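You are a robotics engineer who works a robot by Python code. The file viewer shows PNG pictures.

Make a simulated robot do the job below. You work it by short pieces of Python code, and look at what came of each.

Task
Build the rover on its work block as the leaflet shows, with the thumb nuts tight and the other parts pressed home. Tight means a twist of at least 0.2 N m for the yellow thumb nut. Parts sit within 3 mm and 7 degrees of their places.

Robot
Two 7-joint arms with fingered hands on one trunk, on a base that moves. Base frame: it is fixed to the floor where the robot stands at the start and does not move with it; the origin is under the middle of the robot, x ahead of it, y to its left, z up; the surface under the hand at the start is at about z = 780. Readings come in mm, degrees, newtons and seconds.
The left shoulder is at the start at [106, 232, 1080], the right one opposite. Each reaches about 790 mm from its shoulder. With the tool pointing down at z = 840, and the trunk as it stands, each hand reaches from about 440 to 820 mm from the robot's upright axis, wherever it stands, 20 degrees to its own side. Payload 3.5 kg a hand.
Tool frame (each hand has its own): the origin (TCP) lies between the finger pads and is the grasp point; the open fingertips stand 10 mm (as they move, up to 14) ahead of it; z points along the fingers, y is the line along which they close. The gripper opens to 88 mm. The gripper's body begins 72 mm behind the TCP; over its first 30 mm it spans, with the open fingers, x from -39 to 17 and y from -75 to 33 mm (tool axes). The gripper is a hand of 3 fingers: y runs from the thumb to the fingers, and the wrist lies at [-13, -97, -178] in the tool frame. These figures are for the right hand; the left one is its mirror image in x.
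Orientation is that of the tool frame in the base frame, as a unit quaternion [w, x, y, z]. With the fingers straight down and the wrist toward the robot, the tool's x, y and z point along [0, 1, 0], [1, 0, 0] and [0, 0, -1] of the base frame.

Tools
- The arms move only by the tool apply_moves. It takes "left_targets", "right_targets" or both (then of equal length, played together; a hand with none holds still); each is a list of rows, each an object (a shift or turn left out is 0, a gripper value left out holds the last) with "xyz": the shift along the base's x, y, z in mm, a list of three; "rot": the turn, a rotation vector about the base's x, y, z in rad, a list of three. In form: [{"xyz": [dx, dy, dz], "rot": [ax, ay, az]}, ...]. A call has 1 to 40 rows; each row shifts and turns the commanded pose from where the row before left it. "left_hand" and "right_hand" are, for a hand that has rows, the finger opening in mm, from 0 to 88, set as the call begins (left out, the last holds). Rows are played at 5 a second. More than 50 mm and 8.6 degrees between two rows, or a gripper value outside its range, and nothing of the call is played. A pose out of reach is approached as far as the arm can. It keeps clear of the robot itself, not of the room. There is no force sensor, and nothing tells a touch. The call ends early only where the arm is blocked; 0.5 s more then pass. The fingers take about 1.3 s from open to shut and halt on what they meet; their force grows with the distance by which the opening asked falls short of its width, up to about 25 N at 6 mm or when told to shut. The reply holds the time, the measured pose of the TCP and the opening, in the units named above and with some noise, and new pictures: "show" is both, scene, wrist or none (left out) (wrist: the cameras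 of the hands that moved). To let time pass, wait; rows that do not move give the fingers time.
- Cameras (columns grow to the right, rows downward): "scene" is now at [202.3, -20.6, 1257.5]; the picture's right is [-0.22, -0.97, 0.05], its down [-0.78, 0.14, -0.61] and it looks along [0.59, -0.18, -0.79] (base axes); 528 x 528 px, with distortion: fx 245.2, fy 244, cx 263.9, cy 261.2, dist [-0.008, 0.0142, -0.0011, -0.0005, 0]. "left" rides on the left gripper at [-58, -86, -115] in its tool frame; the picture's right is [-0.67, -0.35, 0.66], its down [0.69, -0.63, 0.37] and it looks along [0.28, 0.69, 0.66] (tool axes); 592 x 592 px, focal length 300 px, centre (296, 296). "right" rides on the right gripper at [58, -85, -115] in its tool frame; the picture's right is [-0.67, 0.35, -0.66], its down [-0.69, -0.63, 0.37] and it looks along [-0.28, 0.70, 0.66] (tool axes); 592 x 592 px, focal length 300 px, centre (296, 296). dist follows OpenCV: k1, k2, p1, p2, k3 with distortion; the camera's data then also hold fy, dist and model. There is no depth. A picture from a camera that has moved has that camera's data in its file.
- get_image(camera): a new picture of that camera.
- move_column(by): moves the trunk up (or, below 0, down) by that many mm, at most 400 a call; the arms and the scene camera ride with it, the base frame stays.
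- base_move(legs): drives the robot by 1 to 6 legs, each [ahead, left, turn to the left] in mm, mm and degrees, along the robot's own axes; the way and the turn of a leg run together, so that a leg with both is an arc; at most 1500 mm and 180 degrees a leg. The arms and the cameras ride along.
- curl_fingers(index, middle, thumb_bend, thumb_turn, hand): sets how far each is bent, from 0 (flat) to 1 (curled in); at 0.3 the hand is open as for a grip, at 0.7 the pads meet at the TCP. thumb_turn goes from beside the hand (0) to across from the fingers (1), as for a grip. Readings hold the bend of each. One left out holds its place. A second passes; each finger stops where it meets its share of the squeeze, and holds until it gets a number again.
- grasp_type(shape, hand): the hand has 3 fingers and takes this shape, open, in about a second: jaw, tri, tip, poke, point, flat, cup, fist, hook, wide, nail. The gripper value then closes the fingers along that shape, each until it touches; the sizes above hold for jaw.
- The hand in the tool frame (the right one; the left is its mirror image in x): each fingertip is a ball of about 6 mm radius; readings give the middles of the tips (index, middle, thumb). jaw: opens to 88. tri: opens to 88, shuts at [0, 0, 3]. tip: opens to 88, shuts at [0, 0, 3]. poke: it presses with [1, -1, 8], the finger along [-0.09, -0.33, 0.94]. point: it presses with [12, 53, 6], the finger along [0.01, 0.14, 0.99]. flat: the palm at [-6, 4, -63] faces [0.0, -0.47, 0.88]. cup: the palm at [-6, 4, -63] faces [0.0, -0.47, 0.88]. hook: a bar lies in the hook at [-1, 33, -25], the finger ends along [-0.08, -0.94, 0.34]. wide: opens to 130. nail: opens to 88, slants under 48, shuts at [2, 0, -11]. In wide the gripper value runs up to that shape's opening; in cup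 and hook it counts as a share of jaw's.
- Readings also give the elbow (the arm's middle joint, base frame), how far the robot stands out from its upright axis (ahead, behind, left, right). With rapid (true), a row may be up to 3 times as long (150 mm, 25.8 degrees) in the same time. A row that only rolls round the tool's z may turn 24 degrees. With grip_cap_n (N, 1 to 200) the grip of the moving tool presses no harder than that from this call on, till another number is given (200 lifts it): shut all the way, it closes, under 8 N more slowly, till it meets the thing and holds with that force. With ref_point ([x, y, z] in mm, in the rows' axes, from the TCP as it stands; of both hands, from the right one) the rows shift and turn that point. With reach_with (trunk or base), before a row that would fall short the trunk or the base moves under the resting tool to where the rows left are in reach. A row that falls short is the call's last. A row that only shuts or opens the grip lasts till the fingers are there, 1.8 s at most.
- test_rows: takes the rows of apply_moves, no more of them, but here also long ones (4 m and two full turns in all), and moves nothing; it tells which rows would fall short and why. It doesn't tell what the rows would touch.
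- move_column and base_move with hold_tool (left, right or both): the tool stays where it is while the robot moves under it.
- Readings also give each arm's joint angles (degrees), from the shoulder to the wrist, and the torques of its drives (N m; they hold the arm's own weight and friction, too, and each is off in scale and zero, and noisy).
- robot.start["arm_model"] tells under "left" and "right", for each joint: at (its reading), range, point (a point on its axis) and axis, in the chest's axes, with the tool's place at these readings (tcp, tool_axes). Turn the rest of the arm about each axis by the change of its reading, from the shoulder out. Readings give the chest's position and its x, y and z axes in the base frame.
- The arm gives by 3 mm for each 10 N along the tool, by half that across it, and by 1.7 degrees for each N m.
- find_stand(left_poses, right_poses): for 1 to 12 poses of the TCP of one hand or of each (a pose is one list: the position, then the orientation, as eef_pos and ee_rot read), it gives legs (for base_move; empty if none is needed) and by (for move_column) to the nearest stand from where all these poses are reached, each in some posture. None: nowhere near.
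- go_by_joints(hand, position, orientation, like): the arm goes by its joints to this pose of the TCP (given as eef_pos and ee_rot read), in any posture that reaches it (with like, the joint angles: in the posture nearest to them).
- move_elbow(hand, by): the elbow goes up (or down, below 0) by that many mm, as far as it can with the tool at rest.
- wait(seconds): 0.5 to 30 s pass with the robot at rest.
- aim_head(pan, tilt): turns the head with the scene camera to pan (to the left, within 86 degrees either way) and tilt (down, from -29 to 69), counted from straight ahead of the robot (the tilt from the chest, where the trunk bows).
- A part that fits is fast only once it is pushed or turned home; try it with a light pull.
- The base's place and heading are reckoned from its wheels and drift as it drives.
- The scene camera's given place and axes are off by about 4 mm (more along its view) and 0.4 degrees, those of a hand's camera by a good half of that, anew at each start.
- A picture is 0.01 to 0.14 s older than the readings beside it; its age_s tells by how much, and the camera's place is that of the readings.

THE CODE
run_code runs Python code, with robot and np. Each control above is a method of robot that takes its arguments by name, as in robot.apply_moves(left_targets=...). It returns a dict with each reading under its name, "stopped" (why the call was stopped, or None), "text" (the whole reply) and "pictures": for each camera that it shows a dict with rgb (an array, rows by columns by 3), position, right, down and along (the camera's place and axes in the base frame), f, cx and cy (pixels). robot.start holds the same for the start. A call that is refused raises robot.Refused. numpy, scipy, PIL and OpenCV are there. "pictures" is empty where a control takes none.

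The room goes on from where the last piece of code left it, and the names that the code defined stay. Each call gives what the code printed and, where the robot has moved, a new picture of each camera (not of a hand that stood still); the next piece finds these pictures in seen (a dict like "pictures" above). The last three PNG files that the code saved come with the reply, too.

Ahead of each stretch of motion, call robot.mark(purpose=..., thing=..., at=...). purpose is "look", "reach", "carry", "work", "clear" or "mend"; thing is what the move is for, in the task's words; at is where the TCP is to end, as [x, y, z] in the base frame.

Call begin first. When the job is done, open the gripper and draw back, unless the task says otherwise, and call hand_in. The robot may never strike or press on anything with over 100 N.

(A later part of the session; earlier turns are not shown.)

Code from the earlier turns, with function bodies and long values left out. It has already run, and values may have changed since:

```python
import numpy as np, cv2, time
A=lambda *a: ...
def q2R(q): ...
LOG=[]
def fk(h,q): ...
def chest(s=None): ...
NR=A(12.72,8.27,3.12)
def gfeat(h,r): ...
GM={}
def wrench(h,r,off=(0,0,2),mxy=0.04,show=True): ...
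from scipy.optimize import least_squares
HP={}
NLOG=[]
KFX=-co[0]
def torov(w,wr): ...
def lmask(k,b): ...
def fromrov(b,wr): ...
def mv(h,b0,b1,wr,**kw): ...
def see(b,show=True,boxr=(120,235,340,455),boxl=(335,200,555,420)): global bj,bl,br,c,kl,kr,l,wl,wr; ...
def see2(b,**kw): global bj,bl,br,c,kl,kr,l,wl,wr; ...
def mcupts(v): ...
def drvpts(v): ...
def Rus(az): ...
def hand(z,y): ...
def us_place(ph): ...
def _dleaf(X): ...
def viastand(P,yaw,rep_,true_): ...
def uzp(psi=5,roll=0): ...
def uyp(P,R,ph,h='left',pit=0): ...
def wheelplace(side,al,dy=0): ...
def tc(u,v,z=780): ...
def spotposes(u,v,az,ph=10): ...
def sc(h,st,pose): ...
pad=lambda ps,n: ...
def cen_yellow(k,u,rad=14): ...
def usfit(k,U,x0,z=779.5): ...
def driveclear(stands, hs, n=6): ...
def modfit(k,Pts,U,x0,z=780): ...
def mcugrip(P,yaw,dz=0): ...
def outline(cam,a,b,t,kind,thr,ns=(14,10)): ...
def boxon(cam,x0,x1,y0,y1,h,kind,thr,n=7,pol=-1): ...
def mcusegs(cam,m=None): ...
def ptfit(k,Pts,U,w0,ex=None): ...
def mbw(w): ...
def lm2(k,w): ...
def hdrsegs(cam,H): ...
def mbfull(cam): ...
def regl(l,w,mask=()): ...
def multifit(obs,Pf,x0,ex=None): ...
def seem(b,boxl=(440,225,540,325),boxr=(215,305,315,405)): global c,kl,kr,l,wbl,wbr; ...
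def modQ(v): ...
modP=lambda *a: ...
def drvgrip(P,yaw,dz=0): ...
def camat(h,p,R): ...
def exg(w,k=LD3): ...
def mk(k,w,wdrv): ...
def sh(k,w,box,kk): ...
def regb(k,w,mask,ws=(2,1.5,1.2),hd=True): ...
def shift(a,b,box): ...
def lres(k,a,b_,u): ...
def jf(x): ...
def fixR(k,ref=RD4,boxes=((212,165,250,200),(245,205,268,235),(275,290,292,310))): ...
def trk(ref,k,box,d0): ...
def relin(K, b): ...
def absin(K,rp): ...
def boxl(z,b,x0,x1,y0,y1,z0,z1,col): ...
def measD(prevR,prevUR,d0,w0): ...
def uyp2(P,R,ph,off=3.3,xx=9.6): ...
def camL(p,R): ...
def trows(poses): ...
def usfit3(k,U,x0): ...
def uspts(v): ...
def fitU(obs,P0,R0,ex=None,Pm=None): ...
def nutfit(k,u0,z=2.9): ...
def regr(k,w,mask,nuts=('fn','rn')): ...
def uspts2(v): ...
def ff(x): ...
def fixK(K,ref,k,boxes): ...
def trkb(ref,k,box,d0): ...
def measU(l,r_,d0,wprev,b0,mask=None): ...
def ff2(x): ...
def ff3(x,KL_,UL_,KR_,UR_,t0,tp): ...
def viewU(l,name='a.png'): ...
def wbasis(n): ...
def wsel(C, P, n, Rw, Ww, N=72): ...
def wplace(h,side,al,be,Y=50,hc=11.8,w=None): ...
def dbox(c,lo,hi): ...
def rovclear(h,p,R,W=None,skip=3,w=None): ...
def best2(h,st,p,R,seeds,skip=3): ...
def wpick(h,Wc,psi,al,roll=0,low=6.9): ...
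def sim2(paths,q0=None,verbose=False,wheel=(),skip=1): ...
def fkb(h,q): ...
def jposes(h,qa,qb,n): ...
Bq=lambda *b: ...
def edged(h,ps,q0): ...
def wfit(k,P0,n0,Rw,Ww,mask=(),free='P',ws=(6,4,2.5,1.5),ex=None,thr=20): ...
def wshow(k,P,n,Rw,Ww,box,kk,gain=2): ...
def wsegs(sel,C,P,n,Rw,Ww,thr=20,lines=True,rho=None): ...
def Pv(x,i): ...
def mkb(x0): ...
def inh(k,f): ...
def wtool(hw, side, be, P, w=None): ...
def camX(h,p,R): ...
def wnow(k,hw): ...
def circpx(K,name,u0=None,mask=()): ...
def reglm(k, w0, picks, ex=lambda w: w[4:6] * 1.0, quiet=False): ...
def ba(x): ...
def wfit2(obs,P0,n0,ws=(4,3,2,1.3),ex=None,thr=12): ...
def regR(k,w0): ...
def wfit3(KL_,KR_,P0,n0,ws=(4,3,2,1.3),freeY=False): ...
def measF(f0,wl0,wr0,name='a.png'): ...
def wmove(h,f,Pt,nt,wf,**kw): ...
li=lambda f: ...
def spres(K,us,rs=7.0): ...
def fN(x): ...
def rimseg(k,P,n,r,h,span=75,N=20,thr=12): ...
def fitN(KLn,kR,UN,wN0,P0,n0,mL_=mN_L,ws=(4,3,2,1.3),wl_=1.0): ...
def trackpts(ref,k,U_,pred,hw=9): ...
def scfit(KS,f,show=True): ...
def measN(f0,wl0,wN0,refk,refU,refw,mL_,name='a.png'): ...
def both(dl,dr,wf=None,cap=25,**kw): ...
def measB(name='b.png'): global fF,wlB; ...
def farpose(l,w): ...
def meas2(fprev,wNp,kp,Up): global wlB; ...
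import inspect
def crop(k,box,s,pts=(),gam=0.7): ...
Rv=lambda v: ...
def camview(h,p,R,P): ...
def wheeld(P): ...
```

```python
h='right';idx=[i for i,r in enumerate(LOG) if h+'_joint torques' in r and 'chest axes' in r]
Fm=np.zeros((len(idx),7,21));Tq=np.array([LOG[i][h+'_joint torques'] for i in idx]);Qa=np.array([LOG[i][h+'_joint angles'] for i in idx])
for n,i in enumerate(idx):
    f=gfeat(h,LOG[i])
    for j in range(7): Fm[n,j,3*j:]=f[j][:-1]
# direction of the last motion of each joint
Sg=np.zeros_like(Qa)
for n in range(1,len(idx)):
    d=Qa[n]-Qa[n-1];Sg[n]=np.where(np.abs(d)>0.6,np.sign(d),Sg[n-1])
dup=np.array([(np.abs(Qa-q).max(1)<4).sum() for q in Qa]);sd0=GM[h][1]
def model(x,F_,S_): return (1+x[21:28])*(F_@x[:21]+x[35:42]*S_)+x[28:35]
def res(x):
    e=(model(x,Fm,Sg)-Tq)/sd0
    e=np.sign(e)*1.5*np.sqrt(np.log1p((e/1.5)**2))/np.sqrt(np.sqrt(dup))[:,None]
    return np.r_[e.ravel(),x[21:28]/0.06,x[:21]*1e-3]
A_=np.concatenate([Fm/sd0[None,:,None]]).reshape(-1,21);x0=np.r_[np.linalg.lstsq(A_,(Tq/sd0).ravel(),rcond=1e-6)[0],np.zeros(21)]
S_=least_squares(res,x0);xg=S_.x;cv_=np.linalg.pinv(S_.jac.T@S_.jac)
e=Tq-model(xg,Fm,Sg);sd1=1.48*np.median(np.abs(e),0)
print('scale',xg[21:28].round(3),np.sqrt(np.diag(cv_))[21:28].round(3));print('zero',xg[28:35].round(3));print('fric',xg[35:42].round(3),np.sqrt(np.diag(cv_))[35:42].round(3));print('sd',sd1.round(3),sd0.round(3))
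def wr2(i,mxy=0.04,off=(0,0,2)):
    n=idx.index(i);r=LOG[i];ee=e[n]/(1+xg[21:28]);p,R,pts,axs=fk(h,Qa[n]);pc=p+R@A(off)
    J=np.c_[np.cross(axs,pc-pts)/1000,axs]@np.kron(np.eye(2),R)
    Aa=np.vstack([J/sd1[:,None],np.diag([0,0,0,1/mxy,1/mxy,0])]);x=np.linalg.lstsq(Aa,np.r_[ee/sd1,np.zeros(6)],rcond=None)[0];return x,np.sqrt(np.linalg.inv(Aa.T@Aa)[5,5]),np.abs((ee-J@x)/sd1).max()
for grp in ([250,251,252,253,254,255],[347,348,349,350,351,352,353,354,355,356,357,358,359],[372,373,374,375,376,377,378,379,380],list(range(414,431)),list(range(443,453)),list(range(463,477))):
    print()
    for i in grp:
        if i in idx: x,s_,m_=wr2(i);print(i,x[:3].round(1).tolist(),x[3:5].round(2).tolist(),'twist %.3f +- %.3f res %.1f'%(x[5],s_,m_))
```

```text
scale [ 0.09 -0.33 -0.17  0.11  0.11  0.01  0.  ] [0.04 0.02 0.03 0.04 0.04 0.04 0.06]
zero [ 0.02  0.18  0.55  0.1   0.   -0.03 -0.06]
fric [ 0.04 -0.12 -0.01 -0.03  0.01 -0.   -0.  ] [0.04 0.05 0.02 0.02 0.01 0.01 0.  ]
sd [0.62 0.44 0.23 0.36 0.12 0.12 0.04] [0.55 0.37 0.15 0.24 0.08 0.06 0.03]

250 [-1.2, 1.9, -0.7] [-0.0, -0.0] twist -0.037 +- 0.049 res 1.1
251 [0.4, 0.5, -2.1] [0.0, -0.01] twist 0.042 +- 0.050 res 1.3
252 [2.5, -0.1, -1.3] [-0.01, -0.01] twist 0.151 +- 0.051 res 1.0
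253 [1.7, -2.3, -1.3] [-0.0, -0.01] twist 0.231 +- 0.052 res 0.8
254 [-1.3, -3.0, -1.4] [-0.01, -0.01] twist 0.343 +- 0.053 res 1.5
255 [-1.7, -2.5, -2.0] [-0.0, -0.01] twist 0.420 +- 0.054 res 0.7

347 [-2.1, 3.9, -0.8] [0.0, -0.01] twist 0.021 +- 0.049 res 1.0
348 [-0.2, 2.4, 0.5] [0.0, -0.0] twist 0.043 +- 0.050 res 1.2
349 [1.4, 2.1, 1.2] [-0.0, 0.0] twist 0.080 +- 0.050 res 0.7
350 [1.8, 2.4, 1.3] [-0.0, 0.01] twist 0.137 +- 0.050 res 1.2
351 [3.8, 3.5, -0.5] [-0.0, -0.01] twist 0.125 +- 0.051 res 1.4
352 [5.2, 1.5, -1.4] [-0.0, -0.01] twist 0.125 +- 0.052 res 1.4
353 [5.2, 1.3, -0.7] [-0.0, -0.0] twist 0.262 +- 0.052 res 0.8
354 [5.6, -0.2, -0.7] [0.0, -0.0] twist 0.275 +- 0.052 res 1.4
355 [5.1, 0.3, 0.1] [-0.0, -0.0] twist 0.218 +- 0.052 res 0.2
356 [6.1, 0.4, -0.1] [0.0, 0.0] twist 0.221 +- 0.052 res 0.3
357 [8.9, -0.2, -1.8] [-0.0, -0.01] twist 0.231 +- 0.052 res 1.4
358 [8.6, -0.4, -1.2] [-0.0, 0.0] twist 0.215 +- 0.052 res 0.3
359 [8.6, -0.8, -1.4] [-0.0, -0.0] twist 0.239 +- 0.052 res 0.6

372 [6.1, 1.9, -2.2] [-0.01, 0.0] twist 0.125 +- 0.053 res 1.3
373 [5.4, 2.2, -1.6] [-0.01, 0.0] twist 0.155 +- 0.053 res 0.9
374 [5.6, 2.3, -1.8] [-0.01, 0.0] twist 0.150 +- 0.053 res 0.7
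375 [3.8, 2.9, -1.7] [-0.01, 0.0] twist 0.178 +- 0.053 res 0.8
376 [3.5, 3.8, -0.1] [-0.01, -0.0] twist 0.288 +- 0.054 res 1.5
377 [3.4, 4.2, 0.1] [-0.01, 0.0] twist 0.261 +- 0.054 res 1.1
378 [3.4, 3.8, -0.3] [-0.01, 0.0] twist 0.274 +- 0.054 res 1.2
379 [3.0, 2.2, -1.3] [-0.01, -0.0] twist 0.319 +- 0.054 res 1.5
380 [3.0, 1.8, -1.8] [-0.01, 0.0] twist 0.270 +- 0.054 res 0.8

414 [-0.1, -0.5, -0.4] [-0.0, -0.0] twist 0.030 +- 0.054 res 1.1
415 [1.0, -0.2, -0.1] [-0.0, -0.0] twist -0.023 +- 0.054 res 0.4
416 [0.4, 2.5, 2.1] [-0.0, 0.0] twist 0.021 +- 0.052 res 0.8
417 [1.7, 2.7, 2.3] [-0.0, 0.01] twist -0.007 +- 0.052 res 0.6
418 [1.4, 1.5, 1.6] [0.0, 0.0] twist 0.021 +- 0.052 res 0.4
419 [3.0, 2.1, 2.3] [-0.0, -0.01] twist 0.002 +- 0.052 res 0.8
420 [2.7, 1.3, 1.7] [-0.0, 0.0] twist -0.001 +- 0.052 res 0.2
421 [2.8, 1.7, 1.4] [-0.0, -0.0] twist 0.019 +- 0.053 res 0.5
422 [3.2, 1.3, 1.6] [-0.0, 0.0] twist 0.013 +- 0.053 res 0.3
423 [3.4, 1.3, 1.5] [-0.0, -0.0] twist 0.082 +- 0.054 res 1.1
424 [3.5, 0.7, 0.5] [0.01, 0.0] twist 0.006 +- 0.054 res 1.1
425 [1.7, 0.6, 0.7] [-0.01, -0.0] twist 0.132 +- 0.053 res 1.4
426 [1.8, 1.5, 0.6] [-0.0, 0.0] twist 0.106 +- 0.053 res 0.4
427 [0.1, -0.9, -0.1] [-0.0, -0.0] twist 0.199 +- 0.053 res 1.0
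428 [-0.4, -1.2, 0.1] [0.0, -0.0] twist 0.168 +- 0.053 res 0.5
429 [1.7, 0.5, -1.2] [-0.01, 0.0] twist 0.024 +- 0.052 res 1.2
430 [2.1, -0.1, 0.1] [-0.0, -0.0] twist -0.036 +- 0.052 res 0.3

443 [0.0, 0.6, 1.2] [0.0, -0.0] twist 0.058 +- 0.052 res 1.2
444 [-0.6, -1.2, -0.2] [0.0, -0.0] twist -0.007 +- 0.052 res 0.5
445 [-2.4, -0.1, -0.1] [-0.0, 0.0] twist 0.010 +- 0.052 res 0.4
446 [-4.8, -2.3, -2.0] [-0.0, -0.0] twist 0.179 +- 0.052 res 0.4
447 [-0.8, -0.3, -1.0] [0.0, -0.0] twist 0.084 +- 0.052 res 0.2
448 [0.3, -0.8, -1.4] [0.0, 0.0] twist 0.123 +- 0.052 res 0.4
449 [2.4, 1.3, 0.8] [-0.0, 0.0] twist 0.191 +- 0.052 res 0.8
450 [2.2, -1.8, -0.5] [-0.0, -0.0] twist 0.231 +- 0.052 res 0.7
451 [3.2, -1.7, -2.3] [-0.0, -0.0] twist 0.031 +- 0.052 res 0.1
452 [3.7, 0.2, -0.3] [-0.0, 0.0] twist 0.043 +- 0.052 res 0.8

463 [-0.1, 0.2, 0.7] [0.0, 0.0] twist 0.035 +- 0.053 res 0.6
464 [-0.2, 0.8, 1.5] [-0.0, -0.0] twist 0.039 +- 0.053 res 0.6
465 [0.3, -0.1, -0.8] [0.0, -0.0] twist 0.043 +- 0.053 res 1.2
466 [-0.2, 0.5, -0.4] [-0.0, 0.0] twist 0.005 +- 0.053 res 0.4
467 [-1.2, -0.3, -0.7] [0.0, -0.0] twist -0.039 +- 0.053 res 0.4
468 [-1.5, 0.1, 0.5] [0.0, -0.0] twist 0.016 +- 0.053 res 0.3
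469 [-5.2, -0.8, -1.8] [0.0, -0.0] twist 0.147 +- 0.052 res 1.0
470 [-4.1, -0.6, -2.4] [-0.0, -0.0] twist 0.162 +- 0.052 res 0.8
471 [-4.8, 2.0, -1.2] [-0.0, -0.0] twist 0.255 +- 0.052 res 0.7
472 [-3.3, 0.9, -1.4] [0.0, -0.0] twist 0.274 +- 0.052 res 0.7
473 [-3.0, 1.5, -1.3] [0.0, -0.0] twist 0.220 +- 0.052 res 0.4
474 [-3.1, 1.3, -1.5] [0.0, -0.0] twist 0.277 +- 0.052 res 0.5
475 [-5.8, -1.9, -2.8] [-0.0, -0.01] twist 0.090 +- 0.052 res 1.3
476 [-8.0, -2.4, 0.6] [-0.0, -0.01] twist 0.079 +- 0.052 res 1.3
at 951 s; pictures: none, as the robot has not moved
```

```python
def yw(r):
    R=q2R(r['right_ee_rot']);a=np.degrees(np.arctan2(R[1,1],R[0,1]))
    p,R2,_,_=fk('right',A(r['right_joint angles']));cp,cR=chest(r);R2=cR@R2
    return a,np.degrees(np.arctan2(R2[1,1],R2[0,1])),np.degrees(R[:2,2]).round(2).tolist()
for grp in (range(249,256),range(347,360),range(370,381),range(413,431),range(440,455),range(460,479)):
    print()
    for i in grp:
        a,b,t=yw(LOG[i]);print(i,'%.2f %.2f'%(a,b),t,'twist %.2f'%wrench('right',LOG[i],show=False)[5],end=' | ')
```

```text
249 -81.63 -81.77 [-0.47, 0.08] twist 0.04 | 250 -81.85 -82.02 [-0.36, 0.2] twist -0.03 | 251 -127.81 -127.95 [0.0, -0.0] twist 0.03 | 252 -173.43 -173.46 [-0.08, -0.09] twist 0.15 | 253 140.67 140.72 [0.1, 0.05] twist 0.22 | 254 118.96 118.87 [0.11, 0.03] twist 0.34 | 255 109.00 108.87 [-0.06, 0.34] twist 0.42 | 
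347 -134.16 -134.18 [0.0, -0.0] twist 0.03 | 348 -154.68 -154.66 [-0.06, -0.1] twist 0.03 | 349 -154.84 -154.79 [-0.16, -0.04] twist 0.07 | 350 -154.68 -154.79 [-0.03, -0.25] twist 0.12 | 351 -177.57 -177.54 [0.01, -0.32] twist 0.11 | 352 166.35 166.31 [-0.09, -0.07] twist 0.11 | 353 150.67 150.57 [0.06, -0.1] twist 0.25 | 354 143.49 143.60 [-0.1, -0.05] twist 0.26 | 355 143.49 143.57 [-0.1, -0.05] twist 0.20 | 356 143.49 143.47 [-0.1, -0.05] twist 0.21 | 357 129.52 129.65 [-0.11, -0.04] twist 0.21 | 358 129.52 129.66 [-0.04, 0.11] twist 0.19 | 359 129.52 129.66 [-0.04, 0.11] twist 0.22 | 
370 102.29 102.28 [-0.22, -0.14] twist 0.20 | 371 102.40 102.37 [-0.22, -0.14] twist 0.16 | 372 90.57 90.42 [0.0, -0.11] twist 0.11 | 373 90.46 90.44 [0.0, 0.0] twist 0.15 | 374 90.46 90.44 [0.0, 0.0] twist 0.14 | 375 90.46 90.42 [-0.11, -0.12] twist 0.17 | 376 80.82 80.72 [0.11, -0.01] twist 0.28 | 377 80.82 80.83 [0.11, -0.01] twist 0.26 | 378 80.82 80.83 [0.11, -0.01] twist 0.27 | 379 72.75 72.79 [0.13, 0.1] twist 0.31 | 380 72.75 72.69 [0.03, 0.23] twist 0.26 | 
413 -99.87 -99.80 [-0.35, -0.08] twist 0.03 | 414 72.64 72.85 [-0.03, -0.23] twist 0.07 | 415 72.51 72.50 [0.19, -0.26] twist 0.00 | 416 40.61 40.51 [-0.15, -0.06] twist 0.04 | 417 20.62 20.64 [-0.28, 0.2] twist 0.01 | 418 20.78 20.91 [-0.28, 0.2] twist 0.04 | 419 0.49 0.59 [0.0, -0.16] twist 0.04 | 420 0.65 0.61 [0.0, -0.16] twist 0.02 | 421 -19.38 -19.32 [-0.16, 0.03] twist 0.04 | 422 -19.38 -19.37 [0.0, 0.0] twist 0.02 | 423 -39.18 -39.30 [-0.16, -0.2] twist 0.09 | 424 -39.18 -39.19 [-0.11, -0.31] twist 0.00 | 425 -59.40 -59.38 [-0.11, -0.03] twist 0.15 | 426 -59.40 -59.28 [-0.22, -0.06] twist 0.11 | 427 -79.22 -79.30 [-0.14, 0.22] twist 0.22 | 428 -79.09 -79.23 [-0.13, 0.1] twist 0.19 | 429 -99.40 -99.29 [-0.09, 0.35] twist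 0.03 | 430 -99.29 -99.37 [-0.21, 0.25] twist -0.03 | 
440 42.61 42.65 [-0.1, 0.05] twist 0.01 | 441 42.61 42.65 [-0.05, -0.1] twist 0.02 | 442 42.61 42.51 [-0.06, 0.15] twist 0.01 | 443 42.71 42.68 [-0.06, 0.15] twist 0.09 | 444 42.46 42.66 [-0.06, 0.15] twist 0.01 | 445 42.71 42.68 [-0.06, 0.15] twist 0.02 | 446 26.40 26.49 [0.19, -0.12] twist 0.19 | 447 26.50 26.50 [0.0, 0.0] twist 0.11 | 448 26.66 26.54 [-0.06, -0.1] twist 0.15 | 449 15.11 15.03 [-0.09, 0.07] twist 0.22 | 450 15.21 15.12 [-0.09, 0.07] twist 0.26 | 451 2.59 2.61 [-0.08, -0.08] twist 0.06 | 452 2.59 2.67 [-0.08, -0.08] twist 0.06 | 453 2.75 2.67 [-0.16, -0.0] twist 0.03 | 454 2.59 2.66 [-0.32, -0.01] twist 0.04 | 
460 50.38 50.37 [0.07, -0.15] twist -0.01 | 461 50.38 50.46 [0.07, -0.15] twist 0.07 | 462 50.38 50.50 [0.07, -0.15] twist 0.03 | 463 50.38 50.39 [0.07, -0.15] twist 0.05 | 464 50.38 50.38 [0.07, -0.15] twist 0.06 | 465 50.38 50.43 [0.07, -0.15] twist 0.07 | 466 50.38 50.35 [0.07, -0.15] twist 0.02 | 467 50.38 50.37 [0.07, -0.15] twist -0.02 | 468 50.38 50.27 [0.07, -0.15] twist 0.03 | 469 34.87 34.86 [-0.26, 0.0] twist 0.16 | 470 34.97 34.94 [-0.2, 0.11] twist 0.18 | 471 24.91 24.79 [0.03, 0.25] twist 0.27 | 472 24.91 24.93 [0.03, 0.25] twist 0.30 | 473 24.91 24.94 [0.03, 0.25] twist 0.24 | 474 24.91 24.92 [0.03, 0.25] twist 0.30 | 475 19.54 19.47 [0.0, 0.0] twist 0.11 | 476 19.22 19.37 [0.16, 0.03] twist 0.09 | 477 19.38 19.43 [0.19, -0.13] twist 0.00 | 478 84.16 84.16 [-0.02, -0.34] twist 0.01 |
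at 951 s; pictures: none, as the robot has not moved
```

Request:
hand_in()

```text
Handed in.
```

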